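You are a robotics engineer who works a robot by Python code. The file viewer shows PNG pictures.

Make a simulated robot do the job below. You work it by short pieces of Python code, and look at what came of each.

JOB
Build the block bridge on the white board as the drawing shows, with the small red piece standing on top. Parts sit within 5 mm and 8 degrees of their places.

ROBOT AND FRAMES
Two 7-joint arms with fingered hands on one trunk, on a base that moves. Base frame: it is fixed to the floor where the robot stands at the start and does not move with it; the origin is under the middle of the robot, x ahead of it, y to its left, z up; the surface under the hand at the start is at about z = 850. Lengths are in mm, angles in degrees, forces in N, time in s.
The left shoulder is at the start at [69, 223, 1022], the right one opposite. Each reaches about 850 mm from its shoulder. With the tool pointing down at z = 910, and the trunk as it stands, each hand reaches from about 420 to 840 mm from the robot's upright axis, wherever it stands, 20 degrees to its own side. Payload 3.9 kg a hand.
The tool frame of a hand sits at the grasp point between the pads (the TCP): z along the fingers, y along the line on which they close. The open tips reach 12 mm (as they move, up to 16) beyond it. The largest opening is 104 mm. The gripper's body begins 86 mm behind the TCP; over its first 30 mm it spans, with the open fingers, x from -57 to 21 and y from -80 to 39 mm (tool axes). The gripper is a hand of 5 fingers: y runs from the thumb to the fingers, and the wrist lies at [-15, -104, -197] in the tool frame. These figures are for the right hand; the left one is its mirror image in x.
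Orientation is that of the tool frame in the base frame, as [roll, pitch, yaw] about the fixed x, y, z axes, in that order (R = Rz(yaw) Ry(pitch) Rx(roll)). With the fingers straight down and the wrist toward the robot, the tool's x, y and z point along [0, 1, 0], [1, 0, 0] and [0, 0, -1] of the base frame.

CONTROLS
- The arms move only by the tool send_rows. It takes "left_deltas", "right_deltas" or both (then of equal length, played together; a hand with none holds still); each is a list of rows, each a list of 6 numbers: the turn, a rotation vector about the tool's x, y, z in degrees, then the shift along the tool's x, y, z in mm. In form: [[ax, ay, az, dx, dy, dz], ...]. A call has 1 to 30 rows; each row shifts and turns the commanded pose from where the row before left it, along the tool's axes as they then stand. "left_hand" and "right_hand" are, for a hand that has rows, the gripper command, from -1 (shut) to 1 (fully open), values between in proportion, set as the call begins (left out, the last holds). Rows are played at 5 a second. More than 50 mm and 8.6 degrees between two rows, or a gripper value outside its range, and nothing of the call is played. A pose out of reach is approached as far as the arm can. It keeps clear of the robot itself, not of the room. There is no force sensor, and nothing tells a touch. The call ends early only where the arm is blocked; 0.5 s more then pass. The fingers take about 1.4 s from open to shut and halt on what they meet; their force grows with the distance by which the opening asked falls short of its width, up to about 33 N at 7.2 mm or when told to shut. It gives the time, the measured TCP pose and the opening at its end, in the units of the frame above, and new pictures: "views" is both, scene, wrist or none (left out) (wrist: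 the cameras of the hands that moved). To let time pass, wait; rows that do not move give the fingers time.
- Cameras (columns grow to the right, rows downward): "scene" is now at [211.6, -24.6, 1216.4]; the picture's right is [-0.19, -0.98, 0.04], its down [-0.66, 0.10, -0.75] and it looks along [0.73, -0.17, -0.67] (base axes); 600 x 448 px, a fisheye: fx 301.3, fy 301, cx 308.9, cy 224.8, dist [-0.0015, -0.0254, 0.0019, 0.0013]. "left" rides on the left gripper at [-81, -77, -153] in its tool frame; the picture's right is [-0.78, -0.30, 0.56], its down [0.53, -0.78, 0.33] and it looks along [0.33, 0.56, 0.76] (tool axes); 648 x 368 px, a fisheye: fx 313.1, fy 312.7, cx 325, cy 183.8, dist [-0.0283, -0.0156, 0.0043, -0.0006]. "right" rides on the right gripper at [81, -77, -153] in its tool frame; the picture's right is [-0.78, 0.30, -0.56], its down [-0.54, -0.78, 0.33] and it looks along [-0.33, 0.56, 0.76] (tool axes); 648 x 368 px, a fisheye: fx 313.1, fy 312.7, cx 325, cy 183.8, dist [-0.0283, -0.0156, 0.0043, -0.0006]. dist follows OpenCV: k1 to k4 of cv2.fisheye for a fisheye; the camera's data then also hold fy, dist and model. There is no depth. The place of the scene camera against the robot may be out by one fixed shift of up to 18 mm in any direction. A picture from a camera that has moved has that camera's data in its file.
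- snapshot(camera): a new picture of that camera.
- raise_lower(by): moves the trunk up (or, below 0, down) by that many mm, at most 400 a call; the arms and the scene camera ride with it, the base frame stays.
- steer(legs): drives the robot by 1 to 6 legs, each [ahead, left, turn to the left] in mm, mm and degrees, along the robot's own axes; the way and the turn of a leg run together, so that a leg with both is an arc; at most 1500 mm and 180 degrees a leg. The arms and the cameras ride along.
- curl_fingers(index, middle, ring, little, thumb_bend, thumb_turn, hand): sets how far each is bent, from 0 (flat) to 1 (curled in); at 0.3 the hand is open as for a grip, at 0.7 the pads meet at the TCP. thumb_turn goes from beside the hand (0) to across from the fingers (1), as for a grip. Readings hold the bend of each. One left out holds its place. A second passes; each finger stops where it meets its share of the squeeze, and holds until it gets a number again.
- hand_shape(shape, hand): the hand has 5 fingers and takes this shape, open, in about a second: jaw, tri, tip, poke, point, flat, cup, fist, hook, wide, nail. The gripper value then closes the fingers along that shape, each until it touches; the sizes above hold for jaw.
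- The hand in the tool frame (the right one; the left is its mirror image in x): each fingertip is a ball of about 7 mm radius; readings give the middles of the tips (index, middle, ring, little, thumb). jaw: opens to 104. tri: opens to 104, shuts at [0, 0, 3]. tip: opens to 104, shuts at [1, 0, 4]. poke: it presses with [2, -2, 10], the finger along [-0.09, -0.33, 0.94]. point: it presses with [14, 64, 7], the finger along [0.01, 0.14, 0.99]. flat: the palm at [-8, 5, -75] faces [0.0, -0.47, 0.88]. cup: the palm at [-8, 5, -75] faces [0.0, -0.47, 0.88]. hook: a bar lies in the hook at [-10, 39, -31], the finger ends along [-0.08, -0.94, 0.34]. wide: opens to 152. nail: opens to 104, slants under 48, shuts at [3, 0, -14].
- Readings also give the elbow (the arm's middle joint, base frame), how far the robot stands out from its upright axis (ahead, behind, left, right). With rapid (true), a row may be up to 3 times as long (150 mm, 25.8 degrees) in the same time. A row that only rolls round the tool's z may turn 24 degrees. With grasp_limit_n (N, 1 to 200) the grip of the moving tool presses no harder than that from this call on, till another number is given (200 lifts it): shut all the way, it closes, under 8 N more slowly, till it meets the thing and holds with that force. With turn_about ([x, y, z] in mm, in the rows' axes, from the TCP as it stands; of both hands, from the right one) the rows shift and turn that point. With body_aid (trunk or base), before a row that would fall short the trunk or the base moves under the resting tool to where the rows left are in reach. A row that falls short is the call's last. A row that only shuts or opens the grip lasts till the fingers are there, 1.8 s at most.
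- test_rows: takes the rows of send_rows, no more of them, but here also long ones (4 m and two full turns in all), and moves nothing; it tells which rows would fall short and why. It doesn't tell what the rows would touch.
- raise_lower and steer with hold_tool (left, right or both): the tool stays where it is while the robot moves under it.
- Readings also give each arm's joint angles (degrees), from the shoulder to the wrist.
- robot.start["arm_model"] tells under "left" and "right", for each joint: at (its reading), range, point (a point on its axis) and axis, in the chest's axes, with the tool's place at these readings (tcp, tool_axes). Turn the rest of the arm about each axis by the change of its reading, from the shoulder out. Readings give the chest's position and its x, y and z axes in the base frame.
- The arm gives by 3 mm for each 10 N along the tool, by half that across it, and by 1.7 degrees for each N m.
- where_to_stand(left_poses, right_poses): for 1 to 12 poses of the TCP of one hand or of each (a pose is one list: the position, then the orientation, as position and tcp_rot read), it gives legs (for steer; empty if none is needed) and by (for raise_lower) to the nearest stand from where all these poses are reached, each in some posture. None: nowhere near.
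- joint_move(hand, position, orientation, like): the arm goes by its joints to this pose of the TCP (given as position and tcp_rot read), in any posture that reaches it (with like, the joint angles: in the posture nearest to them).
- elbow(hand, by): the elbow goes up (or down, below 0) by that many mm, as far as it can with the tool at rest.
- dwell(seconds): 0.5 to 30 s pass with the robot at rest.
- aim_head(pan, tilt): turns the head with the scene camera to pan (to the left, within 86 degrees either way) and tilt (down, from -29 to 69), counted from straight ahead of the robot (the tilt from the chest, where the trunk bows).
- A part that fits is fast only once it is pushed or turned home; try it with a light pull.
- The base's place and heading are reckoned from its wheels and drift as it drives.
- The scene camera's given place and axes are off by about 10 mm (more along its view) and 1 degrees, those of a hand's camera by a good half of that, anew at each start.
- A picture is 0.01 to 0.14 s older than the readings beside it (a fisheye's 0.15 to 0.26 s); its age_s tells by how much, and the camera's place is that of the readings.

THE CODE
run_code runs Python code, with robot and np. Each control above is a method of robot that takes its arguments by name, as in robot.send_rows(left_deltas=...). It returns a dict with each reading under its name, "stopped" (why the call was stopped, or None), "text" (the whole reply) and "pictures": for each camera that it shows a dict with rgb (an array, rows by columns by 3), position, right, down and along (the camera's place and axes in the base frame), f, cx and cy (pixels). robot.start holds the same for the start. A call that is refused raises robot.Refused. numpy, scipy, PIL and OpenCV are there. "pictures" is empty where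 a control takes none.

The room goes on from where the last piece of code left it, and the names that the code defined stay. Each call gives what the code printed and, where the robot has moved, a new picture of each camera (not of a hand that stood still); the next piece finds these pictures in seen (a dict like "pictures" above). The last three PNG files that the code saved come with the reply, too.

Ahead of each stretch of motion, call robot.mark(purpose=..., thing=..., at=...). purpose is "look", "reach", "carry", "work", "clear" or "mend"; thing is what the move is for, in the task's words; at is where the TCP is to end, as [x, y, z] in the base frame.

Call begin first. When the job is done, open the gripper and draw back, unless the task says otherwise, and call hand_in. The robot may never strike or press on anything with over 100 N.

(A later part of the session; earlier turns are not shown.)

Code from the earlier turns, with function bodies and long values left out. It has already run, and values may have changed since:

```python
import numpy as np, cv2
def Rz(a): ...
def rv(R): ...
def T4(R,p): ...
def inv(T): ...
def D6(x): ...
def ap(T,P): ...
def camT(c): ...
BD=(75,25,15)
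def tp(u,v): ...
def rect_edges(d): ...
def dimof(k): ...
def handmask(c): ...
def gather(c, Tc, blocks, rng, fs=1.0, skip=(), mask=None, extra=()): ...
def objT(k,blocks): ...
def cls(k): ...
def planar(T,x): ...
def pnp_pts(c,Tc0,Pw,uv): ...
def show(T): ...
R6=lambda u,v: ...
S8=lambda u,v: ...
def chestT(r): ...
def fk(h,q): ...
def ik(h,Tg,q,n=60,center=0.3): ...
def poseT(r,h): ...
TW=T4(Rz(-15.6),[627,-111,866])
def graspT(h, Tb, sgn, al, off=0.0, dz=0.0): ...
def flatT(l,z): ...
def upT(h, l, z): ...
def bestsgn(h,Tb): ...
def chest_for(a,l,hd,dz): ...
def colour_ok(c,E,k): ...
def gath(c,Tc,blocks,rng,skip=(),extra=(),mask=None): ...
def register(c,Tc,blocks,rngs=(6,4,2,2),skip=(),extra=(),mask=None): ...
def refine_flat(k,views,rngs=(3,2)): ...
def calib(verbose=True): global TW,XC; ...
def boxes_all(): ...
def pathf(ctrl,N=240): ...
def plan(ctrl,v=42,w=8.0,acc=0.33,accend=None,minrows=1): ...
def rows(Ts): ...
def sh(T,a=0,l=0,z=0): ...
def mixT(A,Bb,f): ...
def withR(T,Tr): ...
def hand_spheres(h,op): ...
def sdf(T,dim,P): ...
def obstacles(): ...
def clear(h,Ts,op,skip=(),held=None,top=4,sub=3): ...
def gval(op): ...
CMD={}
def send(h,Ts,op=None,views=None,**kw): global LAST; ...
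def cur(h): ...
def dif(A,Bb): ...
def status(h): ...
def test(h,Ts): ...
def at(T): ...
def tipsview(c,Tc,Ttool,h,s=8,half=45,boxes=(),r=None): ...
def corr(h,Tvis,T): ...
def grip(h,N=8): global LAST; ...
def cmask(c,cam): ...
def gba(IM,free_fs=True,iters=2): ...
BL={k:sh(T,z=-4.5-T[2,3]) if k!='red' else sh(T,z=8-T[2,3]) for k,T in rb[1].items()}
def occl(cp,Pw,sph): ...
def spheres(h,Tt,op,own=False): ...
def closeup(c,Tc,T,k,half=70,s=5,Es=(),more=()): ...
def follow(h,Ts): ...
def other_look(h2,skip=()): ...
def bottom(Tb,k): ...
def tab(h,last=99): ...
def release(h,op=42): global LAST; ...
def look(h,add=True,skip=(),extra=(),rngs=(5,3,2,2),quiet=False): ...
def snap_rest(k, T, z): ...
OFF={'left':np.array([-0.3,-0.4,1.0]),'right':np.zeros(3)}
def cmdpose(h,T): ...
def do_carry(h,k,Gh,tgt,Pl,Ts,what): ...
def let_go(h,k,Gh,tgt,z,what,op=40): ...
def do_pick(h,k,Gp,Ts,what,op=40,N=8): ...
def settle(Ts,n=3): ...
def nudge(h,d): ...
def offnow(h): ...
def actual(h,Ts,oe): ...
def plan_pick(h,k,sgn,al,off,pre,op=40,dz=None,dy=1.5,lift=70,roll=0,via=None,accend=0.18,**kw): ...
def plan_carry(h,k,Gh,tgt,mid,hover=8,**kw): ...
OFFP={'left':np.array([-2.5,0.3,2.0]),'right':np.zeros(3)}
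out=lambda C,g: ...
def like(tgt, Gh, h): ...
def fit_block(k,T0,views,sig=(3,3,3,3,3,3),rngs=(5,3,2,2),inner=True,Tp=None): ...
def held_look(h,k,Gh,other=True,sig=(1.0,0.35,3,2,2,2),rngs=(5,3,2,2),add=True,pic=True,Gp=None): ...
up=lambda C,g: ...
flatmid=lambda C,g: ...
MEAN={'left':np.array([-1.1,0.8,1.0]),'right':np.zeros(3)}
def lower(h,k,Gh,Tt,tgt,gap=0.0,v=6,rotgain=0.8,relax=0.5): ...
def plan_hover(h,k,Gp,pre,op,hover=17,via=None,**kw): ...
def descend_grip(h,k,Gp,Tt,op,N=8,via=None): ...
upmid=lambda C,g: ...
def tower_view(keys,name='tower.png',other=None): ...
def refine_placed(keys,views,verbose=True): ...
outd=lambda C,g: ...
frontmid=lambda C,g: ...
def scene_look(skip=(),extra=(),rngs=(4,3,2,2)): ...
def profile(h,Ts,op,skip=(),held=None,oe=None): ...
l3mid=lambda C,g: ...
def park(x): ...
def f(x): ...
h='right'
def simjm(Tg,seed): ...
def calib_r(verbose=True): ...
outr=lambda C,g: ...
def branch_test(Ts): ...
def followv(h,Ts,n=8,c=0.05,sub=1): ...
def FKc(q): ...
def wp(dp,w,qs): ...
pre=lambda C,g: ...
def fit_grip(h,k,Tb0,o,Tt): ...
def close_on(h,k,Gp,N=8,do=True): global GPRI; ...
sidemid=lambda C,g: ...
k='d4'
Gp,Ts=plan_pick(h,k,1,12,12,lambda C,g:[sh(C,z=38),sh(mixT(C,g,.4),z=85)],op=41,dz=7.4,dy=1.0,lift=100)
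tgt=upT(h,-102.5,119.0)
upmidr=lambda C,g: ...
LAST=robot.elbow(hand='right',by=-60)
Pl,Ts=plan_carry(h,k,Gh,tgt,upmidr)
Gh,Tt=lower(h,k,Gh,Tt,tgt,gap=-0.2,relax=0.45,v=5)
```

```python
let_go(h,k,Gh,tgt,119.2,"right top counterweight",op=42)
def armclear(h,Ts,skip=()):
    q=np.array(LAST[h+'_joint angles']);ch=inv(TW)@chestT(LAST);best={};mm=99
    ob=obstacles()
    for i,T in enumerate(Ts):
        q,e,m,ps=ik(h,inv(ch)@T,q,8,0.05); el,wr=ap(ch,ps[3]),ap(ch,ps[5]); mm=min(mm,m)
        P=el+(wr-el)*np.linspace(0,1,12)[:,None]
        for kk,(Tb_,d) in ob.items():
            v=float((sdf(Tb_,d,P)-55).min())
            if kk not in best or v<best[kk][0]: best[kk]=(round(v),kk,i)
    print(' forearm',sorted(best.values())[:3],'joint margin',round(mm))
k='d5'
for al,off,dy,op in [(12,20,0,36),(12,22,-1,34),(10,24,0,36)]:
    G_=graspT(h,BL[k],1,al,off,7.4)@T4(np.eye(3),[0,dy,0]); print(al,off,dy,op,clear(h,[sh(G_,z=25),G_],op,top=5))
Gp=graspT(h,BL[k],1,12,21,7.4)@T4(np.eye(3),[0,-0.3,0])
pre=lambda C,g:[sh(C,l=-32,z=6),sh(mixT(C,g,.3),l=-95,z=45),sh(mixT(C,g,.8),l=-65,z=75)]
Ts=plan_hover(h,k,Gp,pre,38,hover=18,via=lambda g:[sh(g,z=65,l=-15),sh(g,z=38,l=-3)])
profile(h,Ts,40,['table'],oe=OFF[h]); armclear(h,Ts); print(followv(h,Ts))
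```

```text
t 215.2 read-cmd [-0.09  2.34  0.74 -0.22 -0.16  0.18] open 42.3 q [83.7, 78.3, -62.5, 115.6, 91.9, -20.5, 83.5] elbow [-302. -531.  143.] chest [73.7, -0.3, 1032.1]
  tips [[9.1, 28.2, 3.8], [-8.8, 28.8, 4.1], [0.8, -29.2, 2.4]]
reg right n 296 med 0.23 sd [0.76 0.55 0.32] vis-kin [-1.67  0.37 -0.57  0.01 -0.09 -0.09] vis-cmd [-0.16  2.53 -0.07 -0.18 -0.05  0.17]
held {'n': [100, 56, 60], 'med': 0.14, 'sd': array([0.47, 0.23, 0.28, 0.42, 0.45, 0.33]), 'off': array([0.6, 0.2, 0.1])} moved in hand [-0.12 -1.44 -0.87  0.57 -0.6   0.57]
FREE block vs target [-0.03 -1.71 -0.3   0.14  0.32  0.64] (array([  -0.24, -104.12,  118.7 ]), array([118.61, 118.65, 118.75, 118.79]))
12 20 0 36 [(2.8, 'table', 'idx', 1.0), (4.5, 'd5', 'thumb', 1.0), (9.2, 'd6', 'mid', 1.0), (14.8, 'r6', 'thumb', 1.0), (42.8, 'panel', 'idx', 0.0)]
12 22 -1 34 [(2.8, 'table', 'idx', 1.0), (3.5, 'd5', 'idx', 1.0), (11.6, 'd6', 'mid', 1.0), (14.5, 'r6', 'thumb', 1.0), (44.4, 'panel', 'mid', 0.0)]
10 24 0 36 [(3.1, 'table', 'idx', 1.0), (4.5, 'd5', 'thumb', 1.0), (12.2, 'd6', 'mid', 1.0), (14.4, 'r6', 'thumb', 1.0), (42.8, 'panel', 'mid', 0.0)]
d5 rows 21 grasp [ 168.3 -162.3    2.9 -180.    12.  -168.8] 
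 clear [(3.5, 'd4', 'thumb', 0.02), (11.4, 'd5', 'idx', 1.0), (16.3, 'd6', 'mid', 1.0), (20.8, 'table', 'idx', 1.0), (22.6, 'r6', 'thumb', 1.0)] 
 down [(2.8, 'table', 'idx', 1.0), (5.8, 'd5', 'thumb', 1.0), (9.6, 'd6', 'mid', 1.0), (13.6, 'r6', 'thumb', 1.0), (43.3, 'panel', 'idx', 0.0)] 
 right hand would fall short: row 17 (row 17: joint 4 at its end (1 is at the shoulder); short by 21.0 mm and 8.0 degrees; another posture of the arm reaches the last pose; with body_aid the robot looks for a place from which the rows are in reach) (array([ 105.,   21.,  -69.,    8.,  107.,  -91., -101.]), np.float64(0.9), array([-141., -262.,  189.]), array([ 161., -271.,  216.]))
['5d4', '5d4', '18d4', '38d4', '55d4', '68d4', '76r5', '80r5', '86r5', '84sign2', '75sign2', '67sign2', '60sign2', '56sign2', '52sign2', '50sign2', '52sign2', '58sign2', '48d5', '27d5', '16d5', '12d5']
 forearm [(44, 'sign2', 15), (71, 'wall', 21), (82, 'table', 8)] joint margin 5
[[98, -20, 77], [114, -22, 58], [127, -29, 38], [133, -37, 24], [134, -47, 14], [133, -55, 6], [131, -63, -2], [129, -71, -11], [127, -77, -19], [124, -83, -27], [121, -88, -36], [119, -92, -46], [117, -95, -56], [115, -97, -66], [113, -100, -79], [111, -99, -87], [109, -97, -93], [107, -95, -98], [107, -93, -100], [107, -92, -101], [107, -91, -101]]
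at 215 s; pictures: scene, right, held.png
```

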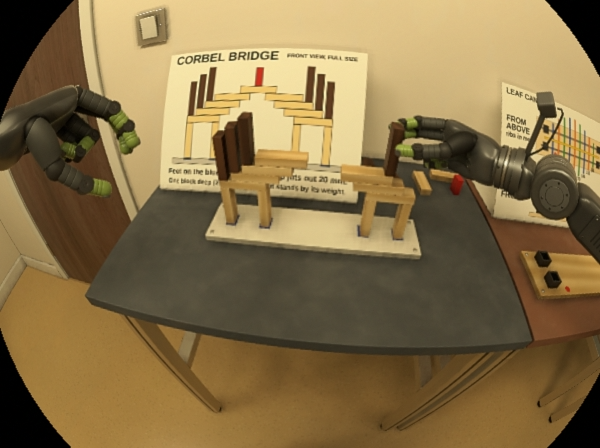

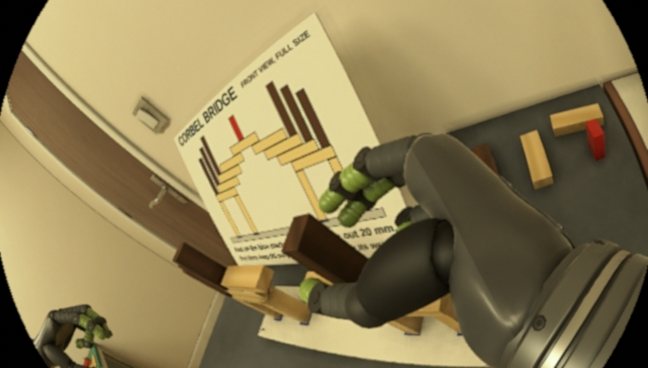

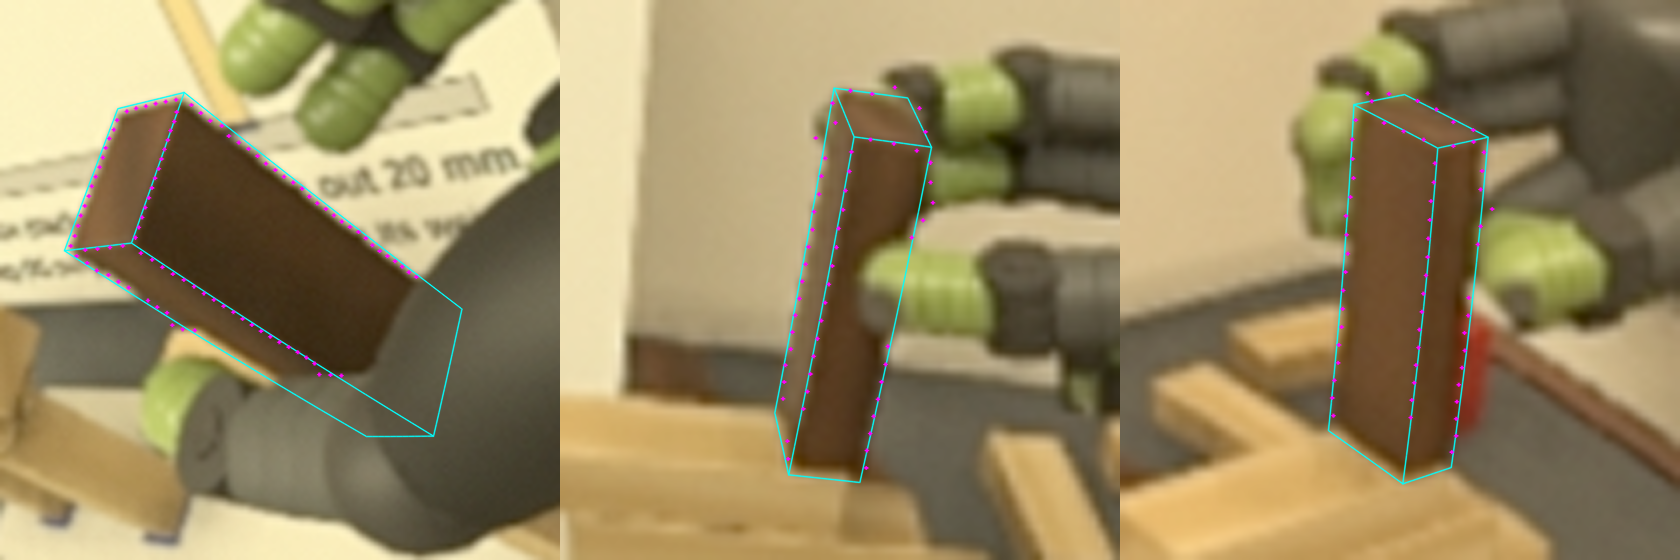

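```python
import inspect
h='right'
print({k:np.round(v,1) if not isinstance(v,(dict,str,type(None))) else '..' for k,v in LAST.items() if k not in('text','pictures') and 'finger' not in k})
for k_ in ['d5','d6','r6','r7','red']: print(k_,show(BL[k_]),at(BL[k_]))
print(show(cur(h)))
q0=np.array(LAST[h+'_joint angles']);ch=inv(TW)@chestT(LAST)
print('chest',ch.round(2))
def tryik(T,q=None,n=60):
    q,e,m,ps=ik(h,inv(ch)@T,q0 if q is None else q,n,0.05); return q.round(),round(e,1),round(m)
for k_ in ['d5','d6','r6','r7']:
    for sg in (1,-1):
        for al in (0,12):
            G=graspT(h,BL[k_],sg,al,21 if al else 0,7)
            if G[0,1]<-0.3: continue
            print(k_,sg,al,G[:3,1].round(2),tryik(G),tryik(sh(G,z=60)))
print([ (j['range']) for j in robot.start['arm_model']['right']['joints']] if 'joints' in robot.start['arm_model']['right'] else robot.start['arm_model']['right'])
c=robot.snapshot(camera='scene')['pictures']['scene']
from PIL import Image
Image.fromarray(c['rgb']).resize((1200,896),Image.LANCZOS).save('sc.png')
c=robot.snapshot(camera='left')['pictures']['left']
Image.fromarray(c['rgb']).resize((1296,736),Image.LANCZOS).save('lc.png')
c=robot.snapshot(camera='right')['pictures']['right']
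Image.fromarray(c['rgb']).resize((1296,736),Image.LANCZOS).save('rc.png')
```

```text
{'stopped': '..', 'time_s': np.float64(215.2), 'left_position': array([ 514.3,  120.7, 1076.2]), 'left_tcp_rot': array([158.2,  30.1,  62.8]), 'left_opening': np.float64(43.2), 'left_shape': '..', 'left_bend': array([0.5, 0.5, 1. , 1. , 0.5, 1. ]), 'left_joint angles': array([105.3,  62.8, -57.9, 122.4,  89.5, -58.5,  56.5]), 'left_elbow': array([ 273.9,  507.6, 1042.8]), 'right_position': array([ 600.2, -217.2, 1033.1]), 'right_tcp_rot': array([-171.8,  -78.5,   66.3]), 'right_opening': np.float64(42.3), 'right_shape': '..', 'right_bend': array([0.5, 0.5, 1. , 1. , 0.5, 1. ]), 'right_joint angles': array([ 83.7,  78.3, -62.5, 115.6,  91.9, -20.5,  83.5]), 'right_elbow': array([ 194.6, -539.7, 1005.6]), "right joints allow a turn about the tool's z of": array([150., -10.]), 'trunk travel left (down, up)': array([-150.,  241.]), 'robot x, y, heading': array([44.6,  1. ,  0.2]), 'stands out': array([609., 432., 581., 611.]), 'chest position': array([  73.7,   -0.3, 1032.1]), 'chest axes': array([[ 1. ,  0. , -0.2],
       [-0. ,  1. ,  0. ],
       [ 0.2,  0. ,  1. ]]), 'head pan, tilt': array([-11.3,  30. ])}
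d5 [ 188.8 -157.9   -4.5    0.     0.  -168.8] [767.5, -312.1, 857.9]
d6 [ 219.4 -107.    -4.5    0.     0.  -176.6] [810.6, -271.3, 857.9]
r6 [ 184.4 -225.6   -4.5    0.     0.  -176. ] [745.0, -376.1, 857.9]
r7 [ 226.1 -295.6   -4.5    0.     0.   -94.2] [766.4, -454.7, 857.9]
red [ 174.8 -307.2    8.     0.     0.     6.6] [713.9, -452.1, 870.4]
[   2.3 -113.8  170.  -170.8  -78.7   80.8]
chest [[   0.94   -0.27    0.2  -563.19]
 [   0.26    0.96    0.05  -43.93]
 [  -0.2     0.      0.98  169.72]
 [   0.      0.      0.      1.  ]]
d5 1 0 [-0.19  0.98  0.  ] (array([105.,  17., -81.,   2., 118., -93., -98.]), np.float64(56.2), 0) (array([111.,  18., -85.,   2., 121., -96., -95.]), np.float64(61.7), 0)
d5 1 12 [-0.19  0.98  0.  ] (array([ 103.,   22.,  -67.,    9.,  105.,  -90., -101.]), np.float64(0.5), 7) (array([109.,  21., -69.,   7., 106., -93., -99.]), np.float64(5.8), 5)
d5 -1 0 [ 0.19 -0.98  0.  ] (array([105.,   2., -86.,   6.,  49., -95.,  95.]), np.float64(17.2), 4) (array([110.,   0., -74.,   3.,  37., -98.,  91.]), np.float64(23.1), 1)
d5 -1 12 [ 0.19 -0.98  0.  ] (array([104.,  -0., -51.,   2.,  13., -97.,  86.]), np.float64(74.5), 0) (array([ 109.,   -1.,  -43.,    2.,    5., -101.,   84.]), np.float64(79.7), 0)
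d6 1 0 [-0.06  1.    0.  ] (array([102.,  22., -74.,  19., 110., -79., -81.]), np.float64(73.3), 17) (array([107.,  22., -75.,  21., 111., -82., -77.]), np.float64(79.2), 19)
d6 1 12 [-0.06  1.    0.  ] (array([104.,  15., -64.,   6., 101., -80., -93.]), np.float64(14.6), 4) (array([109.,  15., -66.,   5., 101., -84., -91.]), np.float64(20.0), 3)
d6 -1 0 [ 0.06 -1.    0.  ] (array([104.,  -3., -56.,   4.,  20., -95., 103.]), np.float64(71.3), 2) (array([108.,  -3., -46.,   4.,   9., -99., 100.]), np.float64(76.6), 2)
d6 -1 12 [ 0.06 -1.    0.  ] (array([104.,  -3., -50.,   2.,  14., -97.,  96.]), np.float64(126.6), 0) (array([ 109.,   -3.,  -42.,    2.,    5., -100.,   93.]), np.float64(131.6), 0)
r6 1 0 [-0.07  1.    0.  ] (array([106.,  22., -81.,   2., 116., -94., -99.]), np.float64(54.9), 0) (array([111.,  23., -86.,   2., 121., -97., -95.]), np.float64(53.6), 0)
r6 1 12 [-0.07  1.    0.  ] (array([ 99.,  37., -66.,  30., 106., -86., -90.]), np.float64(0.0), 28) (array([107.,  34., -70.,  23., 108., -91., -90.]), np.float64(0.0), 21)
r6 -1 0 [ 0.07 -1.    0.  ] (array([105.,   8., -95.,   7.,  58., -97.,  97.]), np.float64(10.4), 5) (array([ 111.,    8.,  -94.,    8.,   56., -101.,   94.]), np.float64(15.9), 6)
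r6 -1 12 [ 0.07 -1.    0.  ] (array([104.,   5., -46.,   2.,   8., -99.,  87.]), np.float64(67.3), 0) (array([ 109.,    5.,  -41.,    2.,    2., -102.,   84.]), np.float64(72.7), 0)
r7 -1 0 [ 1.   -0.07  0.  ] (array([100.,  43., -76.,  48.,  65., -65.,  26.]), np.float64(0.0), 46) (array([106.,  41., -75.,  44.,  66., -70.,  22.]), np.float64(0.0), 42)
r7 -1 12 [ 1.   -0.07  0.  ] (array([101.,  37., -80.,  47.,  56., -70.,  29.]), np.float64(0.0), 45) (array([108.,  35., -80.,  43.,  57., -74.,  24.]), np.float64(0.0), 41)
{'at': [104.86, 54.84, -37.17, 97.5, -107.29, 114.99, -150.13], 'range': [[-66.0, 170.0], [-23.0, 147.0], [-147.0, 147.0], [2.0, 144.0], [-164.0, 164.0], [-115.0, 115.0], [-172.0, 172.0]], 'point': [[37.6, -152.4, 0.4], [37.6, -222.0, 0.5], [92.2, -302.3, 15.2], [225.1, -482.8, 67.5], [255.9, -454.3, 157.0], [296.2, -361.3, 335.9], [337.7, -361.3, 299.8]], 'axis': [[-0.0002, -1.0, 0.001], [0.2587, -0.0011, -0.966], [0.5561, -0.8175, 0.1498], [-0.7857, -0.4583, 0.4156], [0.1962, 0.4525, 0.8699], [-0.3267, 0.8667, -0.3771], [0.755, -0.0007, -0.6557]], 'slides': [False, False, False, False, False, False, False], 'tcp': [439.5, -346.5, 164.7], 'tool_axes': [[-0.0002, 1.0, -0.0012], [0.978, 0.0004, 0.2084], [0.2084, -0.0012, -0.978]]}
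at 215 s; pictures: sc.png, lc.png, rc.png
```

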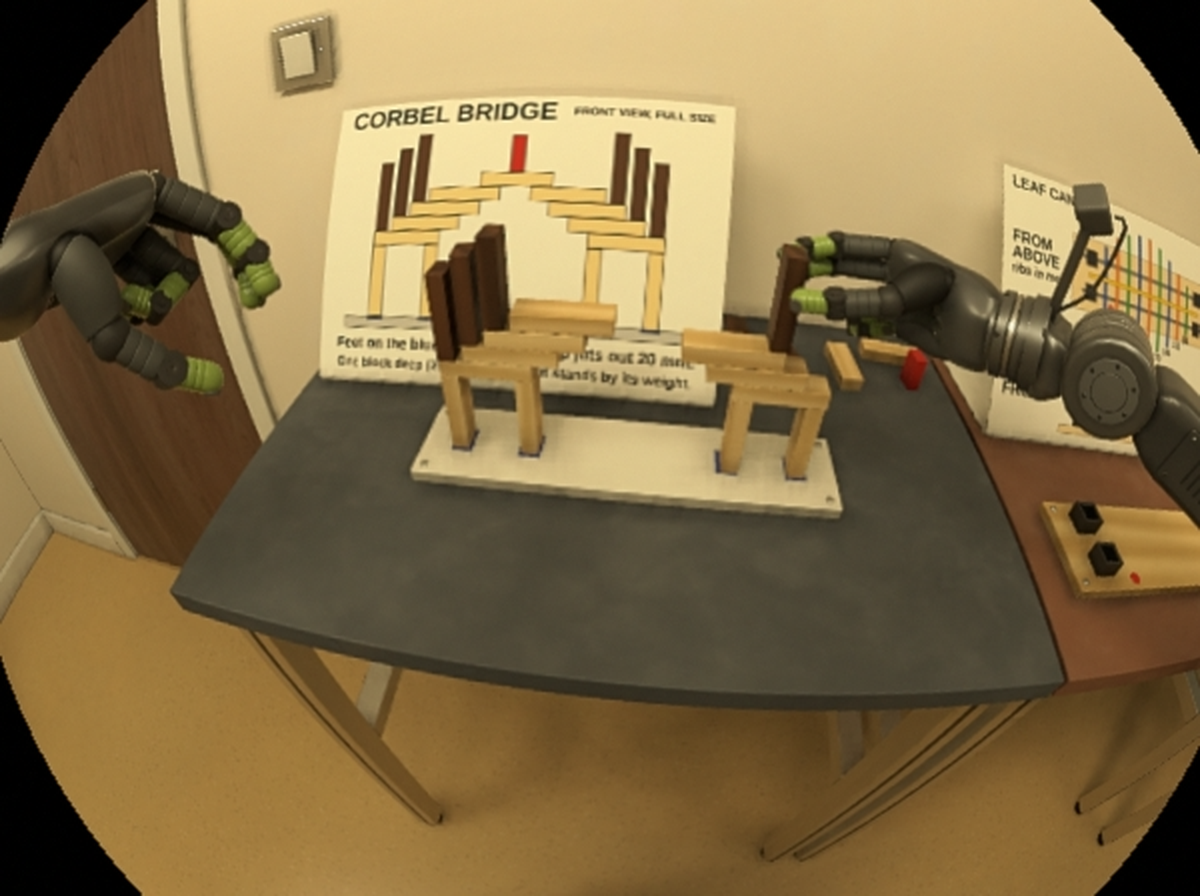

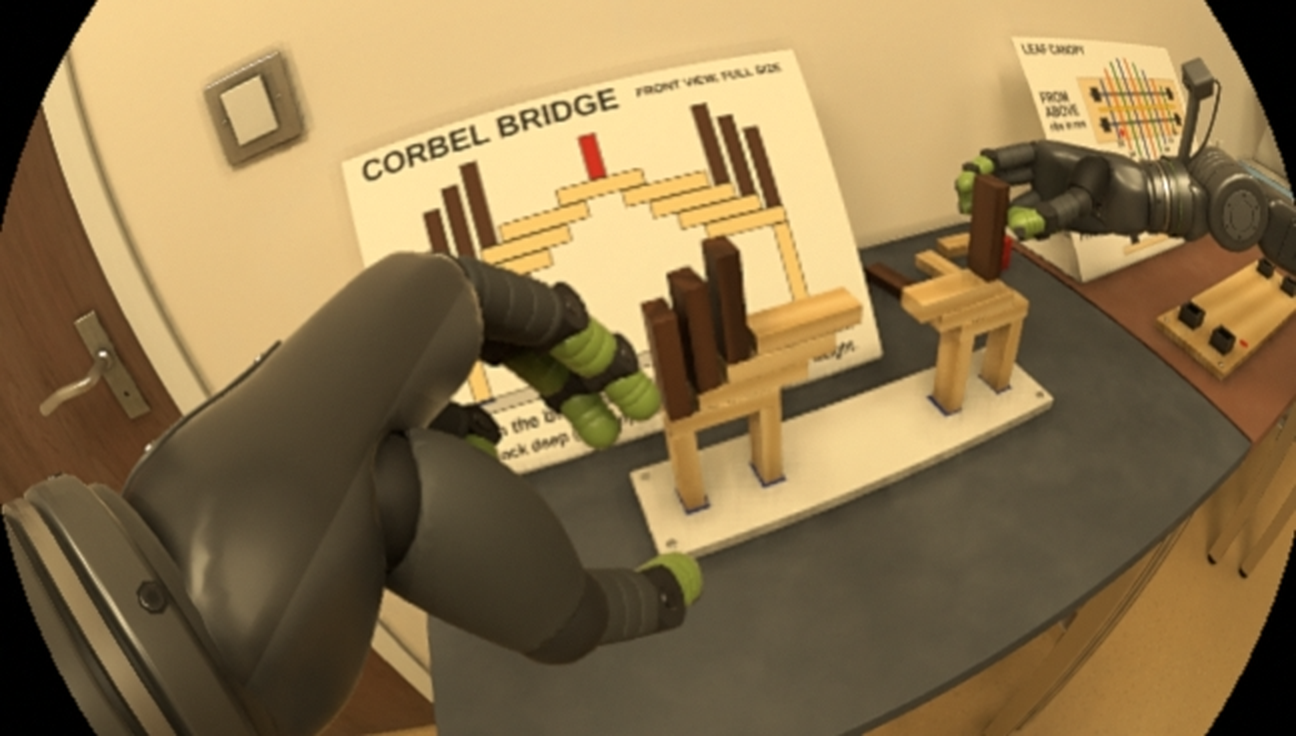

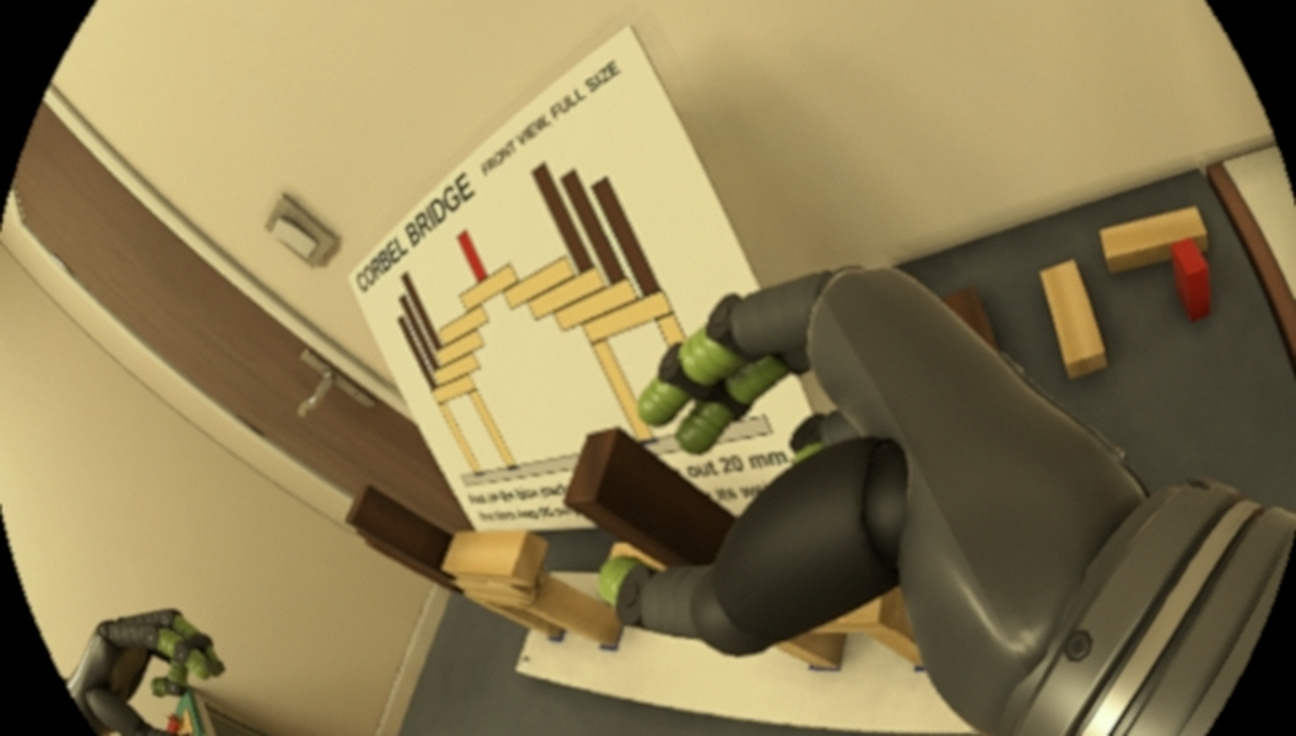

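```python
bx=np.array([44.6,1.0,0])
def chD(dx,dy,th):
    D=T4(np.eye(3),bx+[dx,dy,0])@T4(Rz(th),[0,0,0])@T4(np.eye(3),-bx)
    return inv(TW)@D@chestT(LAST)
def up_tool(k_,l,z):
    G=graspT(h,BL[k_],1,12,21,7.4); Gh_=inv(G)@BL[k_]
    return G,upT(h,l,z)@inv(Gh_)
G5,P5=up_tool('d5',-122.5,104.2); G6,P6=up_tool('d6',-142.5,89.2)
print(show(P5),show(P6))
def walk(chx,Ts,q):
    o=[]
    for a,b in zip(Ts[:-1],Ts[1:]):
        for f in np.linspace(0,1,13)[1:]: q,e,m,ps=ik(h,inv(chx)@mixT(a,b,f),q,8,0.05)
        o.append((q.round().astype(int).tolist(),round(e),ap(chx,ps[3]).round().astype(int).tolist()))
    return o
C=cur(h); R=sh(C,l=-70,z=30)
for mv in [(0,0,0),(45,0,0),(60,0,0),(75,0,0),(20,0,10),(50,-30,0),(50,30,0),(60,0,-5)]:
    chx=chD(*mv); q=q0.copy()
    for _ in range(5): q,e,m,ps=ik(h,inv(chx)@R,q,8,0.05)
    o=walk(chx,[R,sh(G5,z=60),G5,sh(G5,z=60),sh(P5,z=40,l=-20),P5,sh(P5,l=-60,z=30),sh(G6,z=60),G6,sh(G6,z=60),sh(P6,z=40,l=-20),P6],q)
    print(mv); 
    for nm,i in(('G5',1),('P5',4),('G6h',6),('G6',7),('P6',10)): print('   ',nm,o[i])
def pose6(T):
    from scipy.spatial.transform import Rotation as Ro
    B_=TW@T; return [*B_[:3,3].round(1).tolist(),*Ro.from_matrix(B_[:3,:3]).as_euler('xyz',degrees=True).round(1).tolist()]
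print(robot.where_to_stand(right_poses=[pose6(T) for T in (G5,sh(G5,z=60),G6,sh(G6,z=60),P5,P6)])['text'])
```

```text
[   0.  -129.9  162.7  180.   -78.    90. ] [   0.  -149.9  147.7  180.   -78.    90. ]
(0, 0, 0)
    G5 ([103, 22, -69, 9, 107, -90, -101], 0, [-140, -263, 180])
    P5 ([75, 81, -55, 115, 100, -19, 72], 0, [-316, -538, 141])
    G6h ([109, 15, -64, 5, 100, -84, -91], 20, [-144, -225, 214])
    G6 ([104, 15, -60, 6, 97, -81, -93], 15, [-141, -226, 183])
    P6 ([51, 81, -32, 114, 107, -21, 62], 0, [-329, -543, 124])
(45, 0, 0)
    G5 ([99, 42, -75, 49, 115, -81, -83], 0, [-122, -364, 157])
    P5 ([76, 89, -59, 124, 102, -15, 74], 0, [-313, -544, 163])
    G6h ([108, 31, -81, 37, 115, -80, -76], 0, [-105, -303, 199])
    G6 ([101, 33, -78, 41, 113, -75, -76], 0, [-106, -314, 164])
    P6 ([72, 93, -58, 123, 124, -12, 50], 0, [-329, -549, 171])
(60, 0, 0)
    G5 ([101, 46, -80, 56, 118, -78, -81], 0, [-117, -380, 162])
    P5 ([73, 92, -56, 126, 104, -13, 73], 0, [-313, -545, 171])
    G6h ([110, 36, -86, 46, 119, -77, -72], 0, [-98, -325, 203])
    G6 ([102, 37, -83, 49, 116, -72, -73], 0, [-98, -334, 168])
    P6 ([77, 95, -64, 125, 128, -11, 47], 0, [-329, -549, 176])
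(75, 0, 0)
    G5 ([103, 50, -85, 62, 121, -75, -80], 0, [-112, -393, 169])
    P5 ([66, 96, -51, 129, 108, -11, 70], 0, [-314, -545, 184])
    G6h ([112, 39, -91, 53, 123, -74, -70], 0, [-92, -343, 210])
    G6 ([104, 41, -87, 56, 118, -69, -71], 0, [-91, -350, 174])
    P6 ([83, 98, -71, 128, 129, -11, 45], 0, [-330, -549, 178])
(20, 0, 10)
    G5 ([107, 56, -93, 53, 126, -76, -86], 0, [-124, -366, 181])
    P5 ([80, 104, -67, 124, 129, -10, 49], 0, [-327, -532, 193])
    G6h ([117, 45, -103, 42, 131, -75, -78], 0, [-107, -310, 222])
    G6 ([107, 47, -93, 46, 124, -71, -78], 0, [-105, -321, 183])
    P6 ([100, 106, -86, 123, 132, -15, 42], 0, [-340, -537, 166])
(50, -30, 0)
    G5 ([97, 42, -71, 56, 110, -80, -77], 0, [-110, -392, 147])
    P5 ([83, 87, -65, 128, 77, -16, 99], 0, [-286, -566, 159])
    G6h ([106, 31, -76, 44, 110, -78, -69], 0, [-92, -333, 190])
    G6 ([99, 33, -75, 47, 109, -73, -70], 0, [-93, -342, 156])
    P6 ([77, 90, -63, 127, 91, -11, 83], 0, [-305, -573, 164])
(50, 30, 0)
    G5 ([102, 44, -82, 46, 120, -82, -88], 0, [-130, -343, 168])
    P5 ([70, 94, -54, 121, 129, -15, 47], 0, [-337, -520, 175])
    G6h ([112, 33, -92, 34, 125, -80, -80], 0, [-113, -284, 211])
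    G6 ([104, 35, -86, 39, 120, -75, -81], 0, [-112, -296, 174])
    P6 ([95, 95, -82, 120, 140, -17, 33], 0, [-350, -524, 167])
(60, 0, -5)
    G5 ([97, 35, -68, 48, 108, -84, -82], 0, [-122, -360, 145])
    P5 ([82, 82, -63, 123, 96, -17, 79], 0, [-308, -547, 150])
    G6h ([105, 23, -70, 34, 106, -83, -75], 0, [-105, -296, 188])
    G6 ([99, 26, -69, 39, 105, -78, -76], 0, [-106, -308, 153])
    P6 ([71, 85, -55, 122, 111, -15, 62], 0, [-325, -553, 150])
legs: [[150.0, 0.0, 0.0]]
by: 0.0
at 215 s; pictures: scene
```

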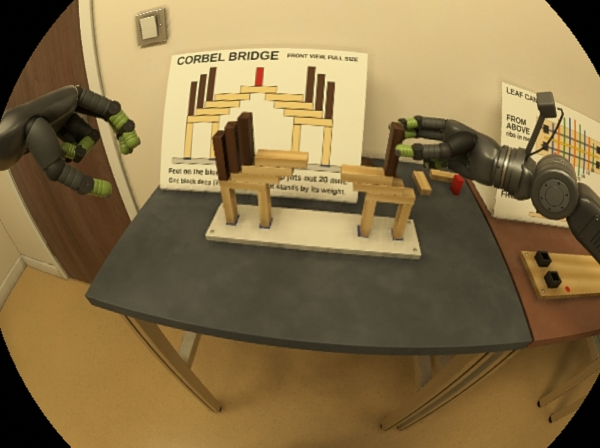

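```python
import dis
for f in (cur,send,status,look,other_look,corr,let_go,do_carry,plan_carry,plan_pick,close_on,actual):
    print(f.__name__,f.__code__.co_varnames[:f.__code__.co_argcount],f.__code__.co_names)
dis.dis(cur)
print(CMD['right'].round(2)); print(poseT(LAST,'right').round(2)); print(CMD['left'].round(2)); print(poseT(LAST,'left').round(2))
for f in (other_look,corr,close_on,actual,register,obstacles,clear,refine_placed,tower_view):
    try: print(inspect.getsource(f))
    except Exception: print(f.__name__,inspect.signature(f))
```

```text
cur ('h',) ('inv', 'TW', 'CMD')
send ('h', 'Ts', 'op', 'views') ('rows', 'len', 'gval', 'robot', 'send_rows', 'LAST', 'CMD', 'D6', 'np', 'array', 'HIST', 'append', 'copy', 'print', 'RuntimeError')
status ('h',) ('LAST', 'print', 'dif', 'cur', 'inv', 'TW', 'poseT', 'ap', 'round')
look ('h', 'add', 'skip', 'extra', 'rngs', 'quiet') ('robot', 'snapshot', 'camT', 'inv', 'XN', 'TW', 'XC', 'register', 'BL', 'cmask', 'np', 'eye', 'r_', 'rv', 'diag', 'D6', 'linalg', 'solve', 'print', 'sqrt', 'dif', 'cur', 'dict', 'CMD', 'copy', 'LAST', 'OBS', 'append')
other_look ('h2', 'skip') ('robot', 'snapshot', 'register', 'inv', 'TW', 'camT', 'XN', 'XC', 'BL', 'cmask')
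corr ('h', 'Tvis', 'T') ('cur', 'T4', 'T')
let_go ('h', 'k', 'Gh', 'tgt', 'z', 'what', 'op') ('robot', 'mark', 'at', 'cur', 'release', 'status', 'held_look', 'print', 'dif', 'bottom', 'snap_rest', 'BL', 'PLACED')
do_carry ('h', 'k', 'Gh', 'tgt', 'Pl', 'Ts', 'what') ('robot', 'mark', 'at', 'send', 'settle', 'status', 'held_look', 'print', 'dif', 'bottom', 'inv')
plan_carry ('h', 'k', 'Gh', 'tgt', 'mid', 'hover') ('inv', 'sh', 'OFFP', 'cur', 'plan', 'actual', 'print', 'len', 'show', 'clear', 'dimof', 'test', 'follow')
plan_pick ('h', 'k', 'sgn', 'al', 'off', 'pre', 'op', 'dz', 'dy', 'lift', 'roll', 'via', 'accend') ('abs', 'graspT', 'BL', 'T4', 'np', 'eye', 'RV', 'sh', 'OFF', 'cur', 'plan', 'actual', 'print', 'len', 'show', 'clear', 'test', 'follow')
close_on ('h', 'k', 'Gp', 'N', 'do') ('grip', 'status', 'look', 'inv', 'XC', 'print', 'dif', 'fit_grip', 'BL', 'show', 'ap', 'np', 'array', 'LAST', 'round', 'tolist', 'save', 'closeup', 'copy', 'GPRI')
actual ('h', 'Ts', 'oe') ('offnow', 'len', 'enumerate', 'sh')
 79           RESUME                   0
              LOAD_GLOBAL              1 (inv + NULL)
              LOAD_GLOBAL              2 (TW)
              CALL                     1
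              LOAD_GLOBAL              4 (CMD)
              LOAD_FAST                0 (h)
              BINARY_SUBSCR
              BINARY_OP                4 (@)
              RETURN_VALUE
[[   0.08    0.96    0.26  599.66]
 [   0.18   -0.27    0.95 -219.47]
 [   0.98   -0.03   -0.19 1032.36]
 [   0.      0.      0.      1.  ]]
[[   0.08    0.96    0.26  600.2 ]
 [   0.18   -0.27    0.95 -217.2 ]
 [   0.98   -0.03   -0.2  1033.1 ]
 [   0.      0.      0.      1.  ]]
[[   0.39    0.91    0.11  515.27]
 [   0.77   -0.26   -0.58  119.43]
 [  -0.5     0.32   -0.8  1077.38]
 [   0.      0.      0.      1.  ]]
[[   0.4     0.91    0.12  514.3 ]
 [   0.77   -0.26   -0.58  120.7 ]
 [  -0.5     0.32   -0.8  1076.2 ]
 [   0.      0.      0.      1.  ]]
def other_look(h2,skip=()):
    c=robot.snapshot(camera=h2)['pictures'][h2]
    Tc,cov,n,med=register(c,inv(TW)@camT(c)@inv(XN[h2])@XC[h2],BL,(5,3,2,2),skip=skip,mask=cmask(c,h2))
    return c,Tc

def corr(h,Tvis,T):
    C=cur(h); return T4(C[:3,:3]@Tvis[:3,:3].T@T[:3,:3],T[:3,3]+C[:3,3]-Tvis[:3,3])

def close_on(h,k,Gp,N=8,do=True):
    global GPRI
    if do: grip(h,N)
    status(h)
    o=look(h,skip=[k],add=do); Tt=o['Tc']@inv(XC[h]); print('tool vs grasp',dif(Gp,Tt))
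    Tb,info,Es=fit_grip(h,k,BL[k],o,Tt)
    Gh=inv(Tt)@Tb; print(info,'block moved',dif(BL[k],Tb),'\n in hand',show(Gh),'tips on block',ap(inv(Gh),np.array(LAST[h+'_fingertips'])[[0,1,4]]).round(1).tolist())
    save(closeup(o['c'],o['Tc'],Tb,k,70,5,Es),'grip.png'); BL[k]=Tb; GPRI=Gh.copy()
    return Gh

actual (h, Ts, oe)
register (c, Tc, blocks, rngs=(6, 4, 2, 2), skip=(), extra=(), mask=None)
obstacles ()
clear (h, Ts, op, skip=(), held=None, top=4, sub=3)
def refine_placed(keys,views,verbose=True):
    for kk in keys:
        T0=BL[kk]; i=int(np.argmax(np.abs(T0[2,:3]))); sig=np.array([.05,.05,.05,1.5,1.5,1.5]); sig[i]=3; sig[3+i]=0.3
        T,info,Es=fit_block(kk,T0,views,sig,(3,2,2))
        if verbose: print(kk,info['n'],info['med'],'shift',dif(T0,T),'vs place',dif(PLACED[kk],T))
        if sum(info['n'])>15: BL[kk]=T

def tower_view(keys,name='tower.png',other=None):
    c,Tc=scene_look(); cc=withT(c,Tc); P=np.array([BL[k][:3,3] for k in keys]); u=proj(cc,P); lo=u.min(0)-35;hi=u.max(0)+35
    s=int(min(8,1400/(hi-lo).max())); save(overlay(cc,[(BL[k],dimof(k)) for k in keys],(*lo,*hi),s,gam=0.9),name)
at 215 s; pictures: none, as the robot has not moved
```

```python
def brief(f):
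    out=[]
    for i in dis.get_instructions(f):
        if i.opname in('RESUME','PUSH_NULL','PRECALL','CACHE','COPY_FREE_VARS','MAKE_CELL'): continue
        if i.opname.startswith('STORE'): out.append('=>'+str(i.argrepr)+';')
        elif i.opname.startswith('LOAD'): out.append(str(i.argrepr).replace('NULL + ','').replace('NULL|self + ','')[:30])
        elif i.opname.startswith('CALL'): out.append('()')
        elif i.opname=='BINARY_OP': out.append(i.argrepr)
        elif i.opname=='BINARY_SUBSCR': out.append('[]')
        else: out.append(i.opname[:7].lower())
    print(f.__name__,' '.join(out),'\n')
for f in (send,look,status,do_carry,plan_carry,let_go): brief(f)
```

```text
send rows + NULL Ts () =>rw; rw to_bool extende pop_jum len + NULL rw () 30 compare pop_jum len + NULL rw () jump_fo len + NULL rw () 60 compare pop_jum len + NULL rw () 1 + 2 // jump_fo 30 =>n; h '_deltas' + rw None n binary_ build_m =>a; op pop_jum gval + NULL op () a, h '_hand' + =>; robot send_rows () build_m a dict_me kw dict_me () =>LAST; rw None n binary_ get_ite for_ite =>x; CMD h [] D6 + NULL np array + NULL|self x () () @ CMD h =>; jump_ba end_for pop_top HIST append + NULL|self h CMD h [] copy + NULL|self () LAST build_t () pop_top rw, n None binary_ =>rw; None =>op; LAST 'stopped' [] to_bool pop_jum print + NULL 'STOPPED' LAST 'stopped' [] () pop_top RuntimeError + NULL LAST 'text' [] () raise_v rw to_bool pop_jum extende jump_ba LAST return_ 

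look robot snapshot + NULL|self h ('camera',) () 'pictures' [] h [] =>c; camT + NULL c () inv + NULL XN h [] () @ =>Tt; inv + NULL TW () Tt @ XC h [] @ =>Tg; register + NULL c, Tg BL rngs, skip extra cmask + NULL c, h () ('skip', 'extra', 'mask') () unpack_ =>Tc, cov; =>n, med; cov pop_jum np eye + NULL|self 6 () 1000.0 * =>cov; inv + NULL Tc () Tg @ =>d; np r_ rv + NULL d None 3 build_s None 3 build_s build_t [] () d None 3 build_s 3 build_t [] build_t [] =>e; np diag + NULL|self 0.0225 build_l 3 * 0.6400000000000001 build_l 3 * + () =>Ck, Tc; D6 + NULL cov np linalg solve + NULL|self cov, Ck + e () @ () @ =>Tf; quiet to_bool pop_jum print + NULL 'reg' h 'n' n 'med %.2f' med % 'sd' np sqrt + NULL|self np diag + NULL|self cov () () 3 None binary_ 'vis-kin' dif + NULL inv + NULL TW () Tt @ Tc inv + NULL XC h [] () @ () 'vis-cmd' dif + NULL cur + NULL h () Tf inv + NULL XC h [] () @ () () pop_top dict + NULL h, Tt Tf Tc, cov c CMD h [] copy + NULL|self () LAST ('h', 'Tt', 'Tc', 'Tv', 'cov', () =>o; add to_bool pop_jum n 100 compare pop_jum OBS append + NULL|self dict + NULL o Tc ('Tc',) () () pop_top o return_ 

status LAST =>r; print + NULL 't' r 'time_s' [] 'read-cmd' dif + NULL cur + NULL h () inv + NULL TW () poseT + NULL r, h () @ () 'open' r, h '_opening' + [] 'q' r, h '_joint angles' + [] 'elbow' ap + NULL inv + NULL TW () r, h '_elbow' + [] () round + NULL|self () 'chest' r 'chest position' [] () pop_top print + NULL '  tips' (0, 1, 4) get_ite i swap build_l swap get_ite for_ite =>i, r; h '_fingertips' + [] i [] list_ap jump_ba end_for pop_top swap =>i; () pop_top return_ swap pop_top swap =>i; reraise 

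do_carry robot mark + NULL|self 'carry' what at + NULL Pl () ('purpose', 'thing', 'at') () pop_top send + NULL h settle + NULL Ts () () pop_top status + NULL h () pop_top held_look + NULL h, k Gh () unpack_ =>o, Tt; =>Tb; print + NULL 'block vs target' dif + NULL tgt, Tb () bottom + NULL Tb, k () () pop_top inv + NULL Tt () Tb @ Tt build_t return_ 

plan_carry tgt inv + NULL Gh () @ =>Pl; sh + NULL Pl build_l OFFP h [] unary_n list_ex () () =>g; cur + NULL h () =>C; sh + NULL g, hover ('z',) () =>hv; plan + NULL C build_l mid C, g () + hv build_l + build_t build_m kw dict_me () =>Ts; actual + NULL h, Ts OFFP h [] () =>Ta, k; 'red' compare pop_jum 25 jump_fo 15 =>op; print + NULL 'rows' len + NULL Ts () 1 - 'place' show + NULL Pl () '\n clear' clear + NULL h, Ta 2 None binary_ op, k build_l Gh dimof + NULL k () build_t 7 ('skip', 'held', 'top') () '\n at place' clear + NULL h sh + NULL Pl, hover ('z',) () Pl build_l op 15 + k build_l 3 ('skip', 'top') () '\n' test + NULL h, Ts () follow + NULL h, Ts () () pop_top Pl, Ts build_t return_ 

let_go robot mark + NULL|self 'clear' what at + NULL cur + NULL h () () ('purpose', 'thing', 'at') () pop_top release + NULL h, op () pop_top status + NULL h () pop_top held_look + NULL h, k Gh () unpack_ =>o, Tt; =>Tb; print + NULL 'FREE block vs target' dif + NULL tgt, Tb () bottom + NULL Tb, k () () pop_top snap_rest + NULL k, Tb z () BL k =>; tgt PLACED k =>; return_
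at 215 s; pictures: none, as the robot has not moved
```

```python
h='right';k='d5'
DX=40.
fw=(inv(TW)[:3,:3]@np.array([np.cos(np.radians(.2)),np.sin(np.radians(.2)),0]))*DX; print(fw)
Gp=graspT(h,BL[k],1,12,21,7.4)@T4(np.eye(3),[0,-0.3,0])
g=sh(Gp,*(-OFF[h])); H=sh(g,z=36,l=-3); H0=sh(H,*(-fw)); C=cur(h)
Ts=plan([C,sh(C,l=-32,z=6),sh(mixT(C,H0,.25),l=-90,z=35),sh(mixT(C,H0,.8),l=-55,z=50),sh(H0,z=22,l=-10),H0],accend=0.25)
print(len(Ts)-1); Ta=actual(h,Ts,OFF[h])
print(clear(h,Ta,42,top=6)); profile(h,Ts,42,oe=OFF[h]); armclear(h,Ts)
print('ride',clear(h,[sh(H0,*OFF[h]),sh(H,*OFF[h])],42,top=5,sub=8))
print('down',clear(h,[sh(H,*OFF[h]),sh(Gp,z=15),Gp],38,top=5,sub=5))
L=cur('left'); print('left ride',clear('left',[L,sh(L,*fw)],43,top=4,sub=5))
print(test(h,Ts),follow(h,Ts)); print(followv(h,Ts))
print([show(T) for T in Ts[::3]])
```

```text
[38.49 10.88  0.  ]
20
[(5.5, 'd4', 'thumb', 0.02), (29.6, 'r6', 'thumb', 1.0), (31.3, 'd5', 'mid', 1.0), (34.2, 'r1', 'lit', 0.0), (37.0, 'r3', 'mid', 0.0), (38.8, 'table', 'idx', 1.0)]
['6d4', '6d4', '20d4', '40d4', '55d4', '66d4', '75d4', '81r5', '84r5', '88r5', '91sign2', '86sign2', '81sign2', '77sign2', '75sign2', '75sign2', '76r6', '61r6', '46r6', '34r6', '30r6']
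 forearm [(68, 'sign2', 15), (84, 'table', 8), (89, 'jig', 9)] joint margin 21
ride [(25.9, 'd5', 'idx', 0.75), (29.0, 'r6', 'thumb', 0.12), (31.6, 'd6', 'mid', 1.0), (38.8, 'table', 'idx', 0.0), (42.8, 'panel', 'mid', 1.0)]
down [(2.8, 'table', 'idx', 1.0), (5.8, 'd5', 'thumb', 1.0), (9.6, 'd6', 'mid', 1.0), (13.6, 'r6', 'thumb', 1.0), (43.6, 'panel', 'idx', 0.5)]
left ride [(110.3, 'd3', 'mid', 1.0), (112.3, 'd2', 'idx', 1.0), (119.3, 'd1', 'idx', 1.0), (155.0, 'l6', 'mid', 1.0)]
every row is in reach (array([ 99.,  39., -64.,  46., 106., -88., -82.]), np.float64(0.0), array([-160., -362.,  159.]), array([ 123., -285.,  234.]))
[[98, -20, 77], [114, -22, 58], [128, -29, 38], [134, -38, 24], [135, -46, 14], [134, -55, 6], [132, -63, -2], [130, -70, -10], [127, -76, -17], [125, -81, -25], [122, -86, -33], [120, -89, -41], [118, -92, -49], [116, -93, -57], [114, -94, -64], [111, -93, -71], [109, -92, -77], [107, -91, -80], [106, -89, -82], [106, -88, -82]]
[array([   2.3, -113.8,  170. , -170.8,  -78.7,   80.8]), array([  12.4, -162. ,  173. ,  165.3,  -72.9,  110.2]), array([  35.9, -199.5,  164.3,  152.2,  -54.9,  136.8]), array([  59.4, -214.3,  149.1,  153.3,  -36.2,  150.7]), array([  82.9, -216.1,  128.1,  158.9,  -18. ,  162.8]), array([ 106.5, -207.2,   99.2,  167.9,   -1.4,  175.9]), array([ 126.2, -186.8,   57.3,  178.3,   10.5, -170.9])]
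at 215 s; pictures: scene
```

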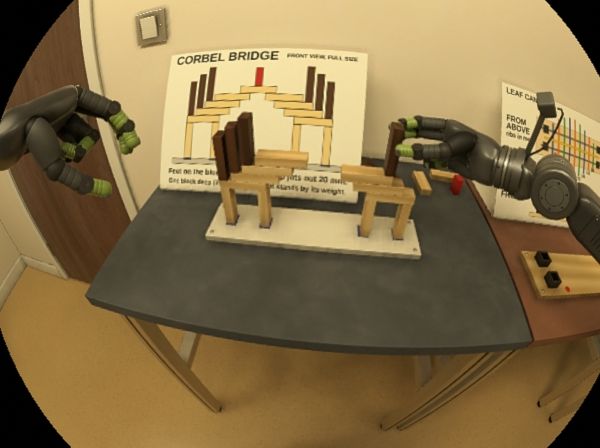

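```python
robot.mark(purpose="reach",thing="dark block for the middle right counterweight",at=at(Gp))
send(h,settle(Ts)); status(h)
o1=look(h,add=False); cs1,Ts1=scene_look(); cl1,Tl1=other_look('left')
L1=dict(LAST)
print('scene',show(Ts1),'left',show(Tl1))
```

```text
t 219.9 read-cmd [ 0.76  2.01  0.13 -0.13  0.18 -0.1 ] open 42.3 q [99.0, 39.4, -62.2, 46.8, 104.6, -89.3, -80.4] elbow [-157. -364.  154.] chest [76.7, 0.2, 1027.7]
  tips [[9.1, 28.2, 3.8], [-8.8, 28.8, 4.1], [0.8, -29.2, 2.4]]
reg right n 262 med 0.15 sd [0.24 0.24 0.13] vis-kin [-1.56  0.37  1.32 -0.05 -0.07 -0.16] vis-cmd [ 0.53  2.32  1.26 -0.32  0.14 -0.25]
scene [-374.   -17.3  336.1 -132.    -1.8  -84.4] left [-296.9  197.8  350.8 -127.5    9.5 -105.7]
at 220 s; pictures: scene, right
```

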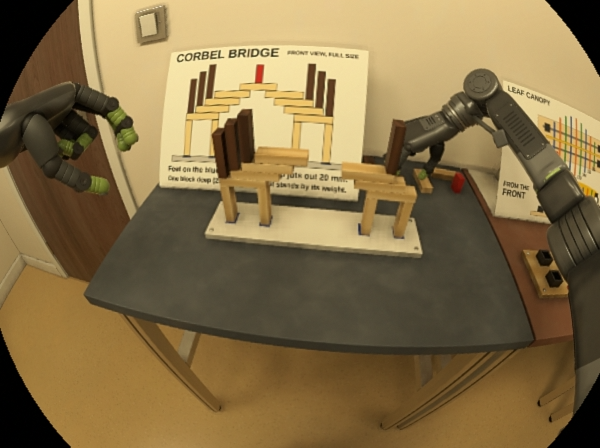

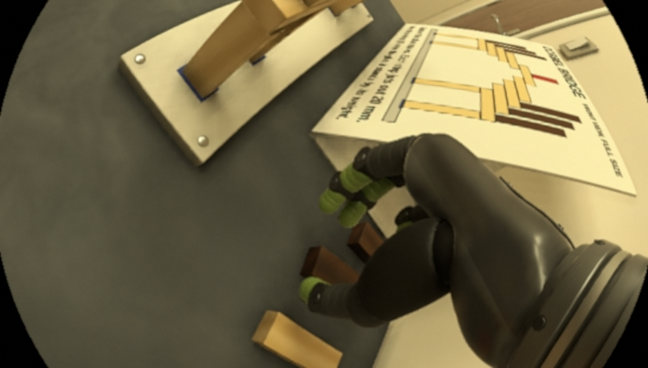

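```python
LAST=robot.steer(legs=[[DX,0,0]])
print(LAST['stopped'],LAST['time_s'],LAST['robot x, y, heading'],L1['robot x, y, heading'],LAST['chest position'],L1['chest position'])
import time; time.sleep(0.4)
for hh in('left','right'):
    D=poseT(LAST,hh)@inv(poseT(L1,hh)); print(hh,dif(poseT(L1,hh),poseT(LAST,hh)))
cs2=robot.snapshot(camera='scene')['pictures']['scene']; cl2=robot.snapshot(camera='left')['pictures']['left']; cr2=robot.snapshot(camera='right')['pictures']['right']
RES={}
for nm,c1,T1,c2,mk in(('scene',cs1,Ts1,cs2,None),('left',cl1,Tl1,cl2,cmask(cl2,'left')),('right',o1['c'],o1['Tc'],cr2,cmask(cr2,'right'))):
    X=inv(inv(TW)@camT(c1))@T1; Tg=inv(TW)@camT(c2)@X
    Tc,cov,n,med=register(c2,Tg,BL,(8,5,3,2,2),mask=mk)
    E=Tc@inv(Tg); RES[nm]=(E,cov,Tg,Tc)
    print(nm,n,round(med,2),'cam diff',dif(Tg,Tc),'as table-frame error',E[:3,3].round(2),rv(E[:3,:3]).round(2),'sd',np.sqrt(np.diag(cov)).round(2))
```

```text
None 221.5 [83.3, -4.3, 0.2] [44.6, 0.9, 0.2] [117.7, -1.1, 1029.1] [76.7, 0.2, 1027.7]
left [39.8  -0.3   0.7  -0.08 -0.15  0.  ]
right [41.3  -0.2   1.3  -0.01 -0.1   0.  ]
scene 467 0.18 cam diff [ 2.45  0.79  0.04 -0.08  0.22  0.04] as table-frame error [ 1.14  0.59 -1.26] [-0.08  0.22  0.04] sd [0.07 0.05 0.04 0.44 0.51 0.23]
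left 419 0.16 cam diff [ 3.1   0.73 -2.65 -0.12  0.21 -0.04] as table-frame error [ 1.7  -0.17 -3.13] [-0.12  0.21 -0.04] sd [0.05 0.06 0.04 0.34 0.36 0.46]
right 222 0.21 cam diff [ 1.68  2.59 -2.21 -0.28  0.15  0.13] as table-frame error [ 0.64  1.59 -3.32] [-0.28  0.15  0.13] sd [0.14 0.12 0.07 0.4  0.61 0.18]
at 221 s; pictures: scene, right, left
```

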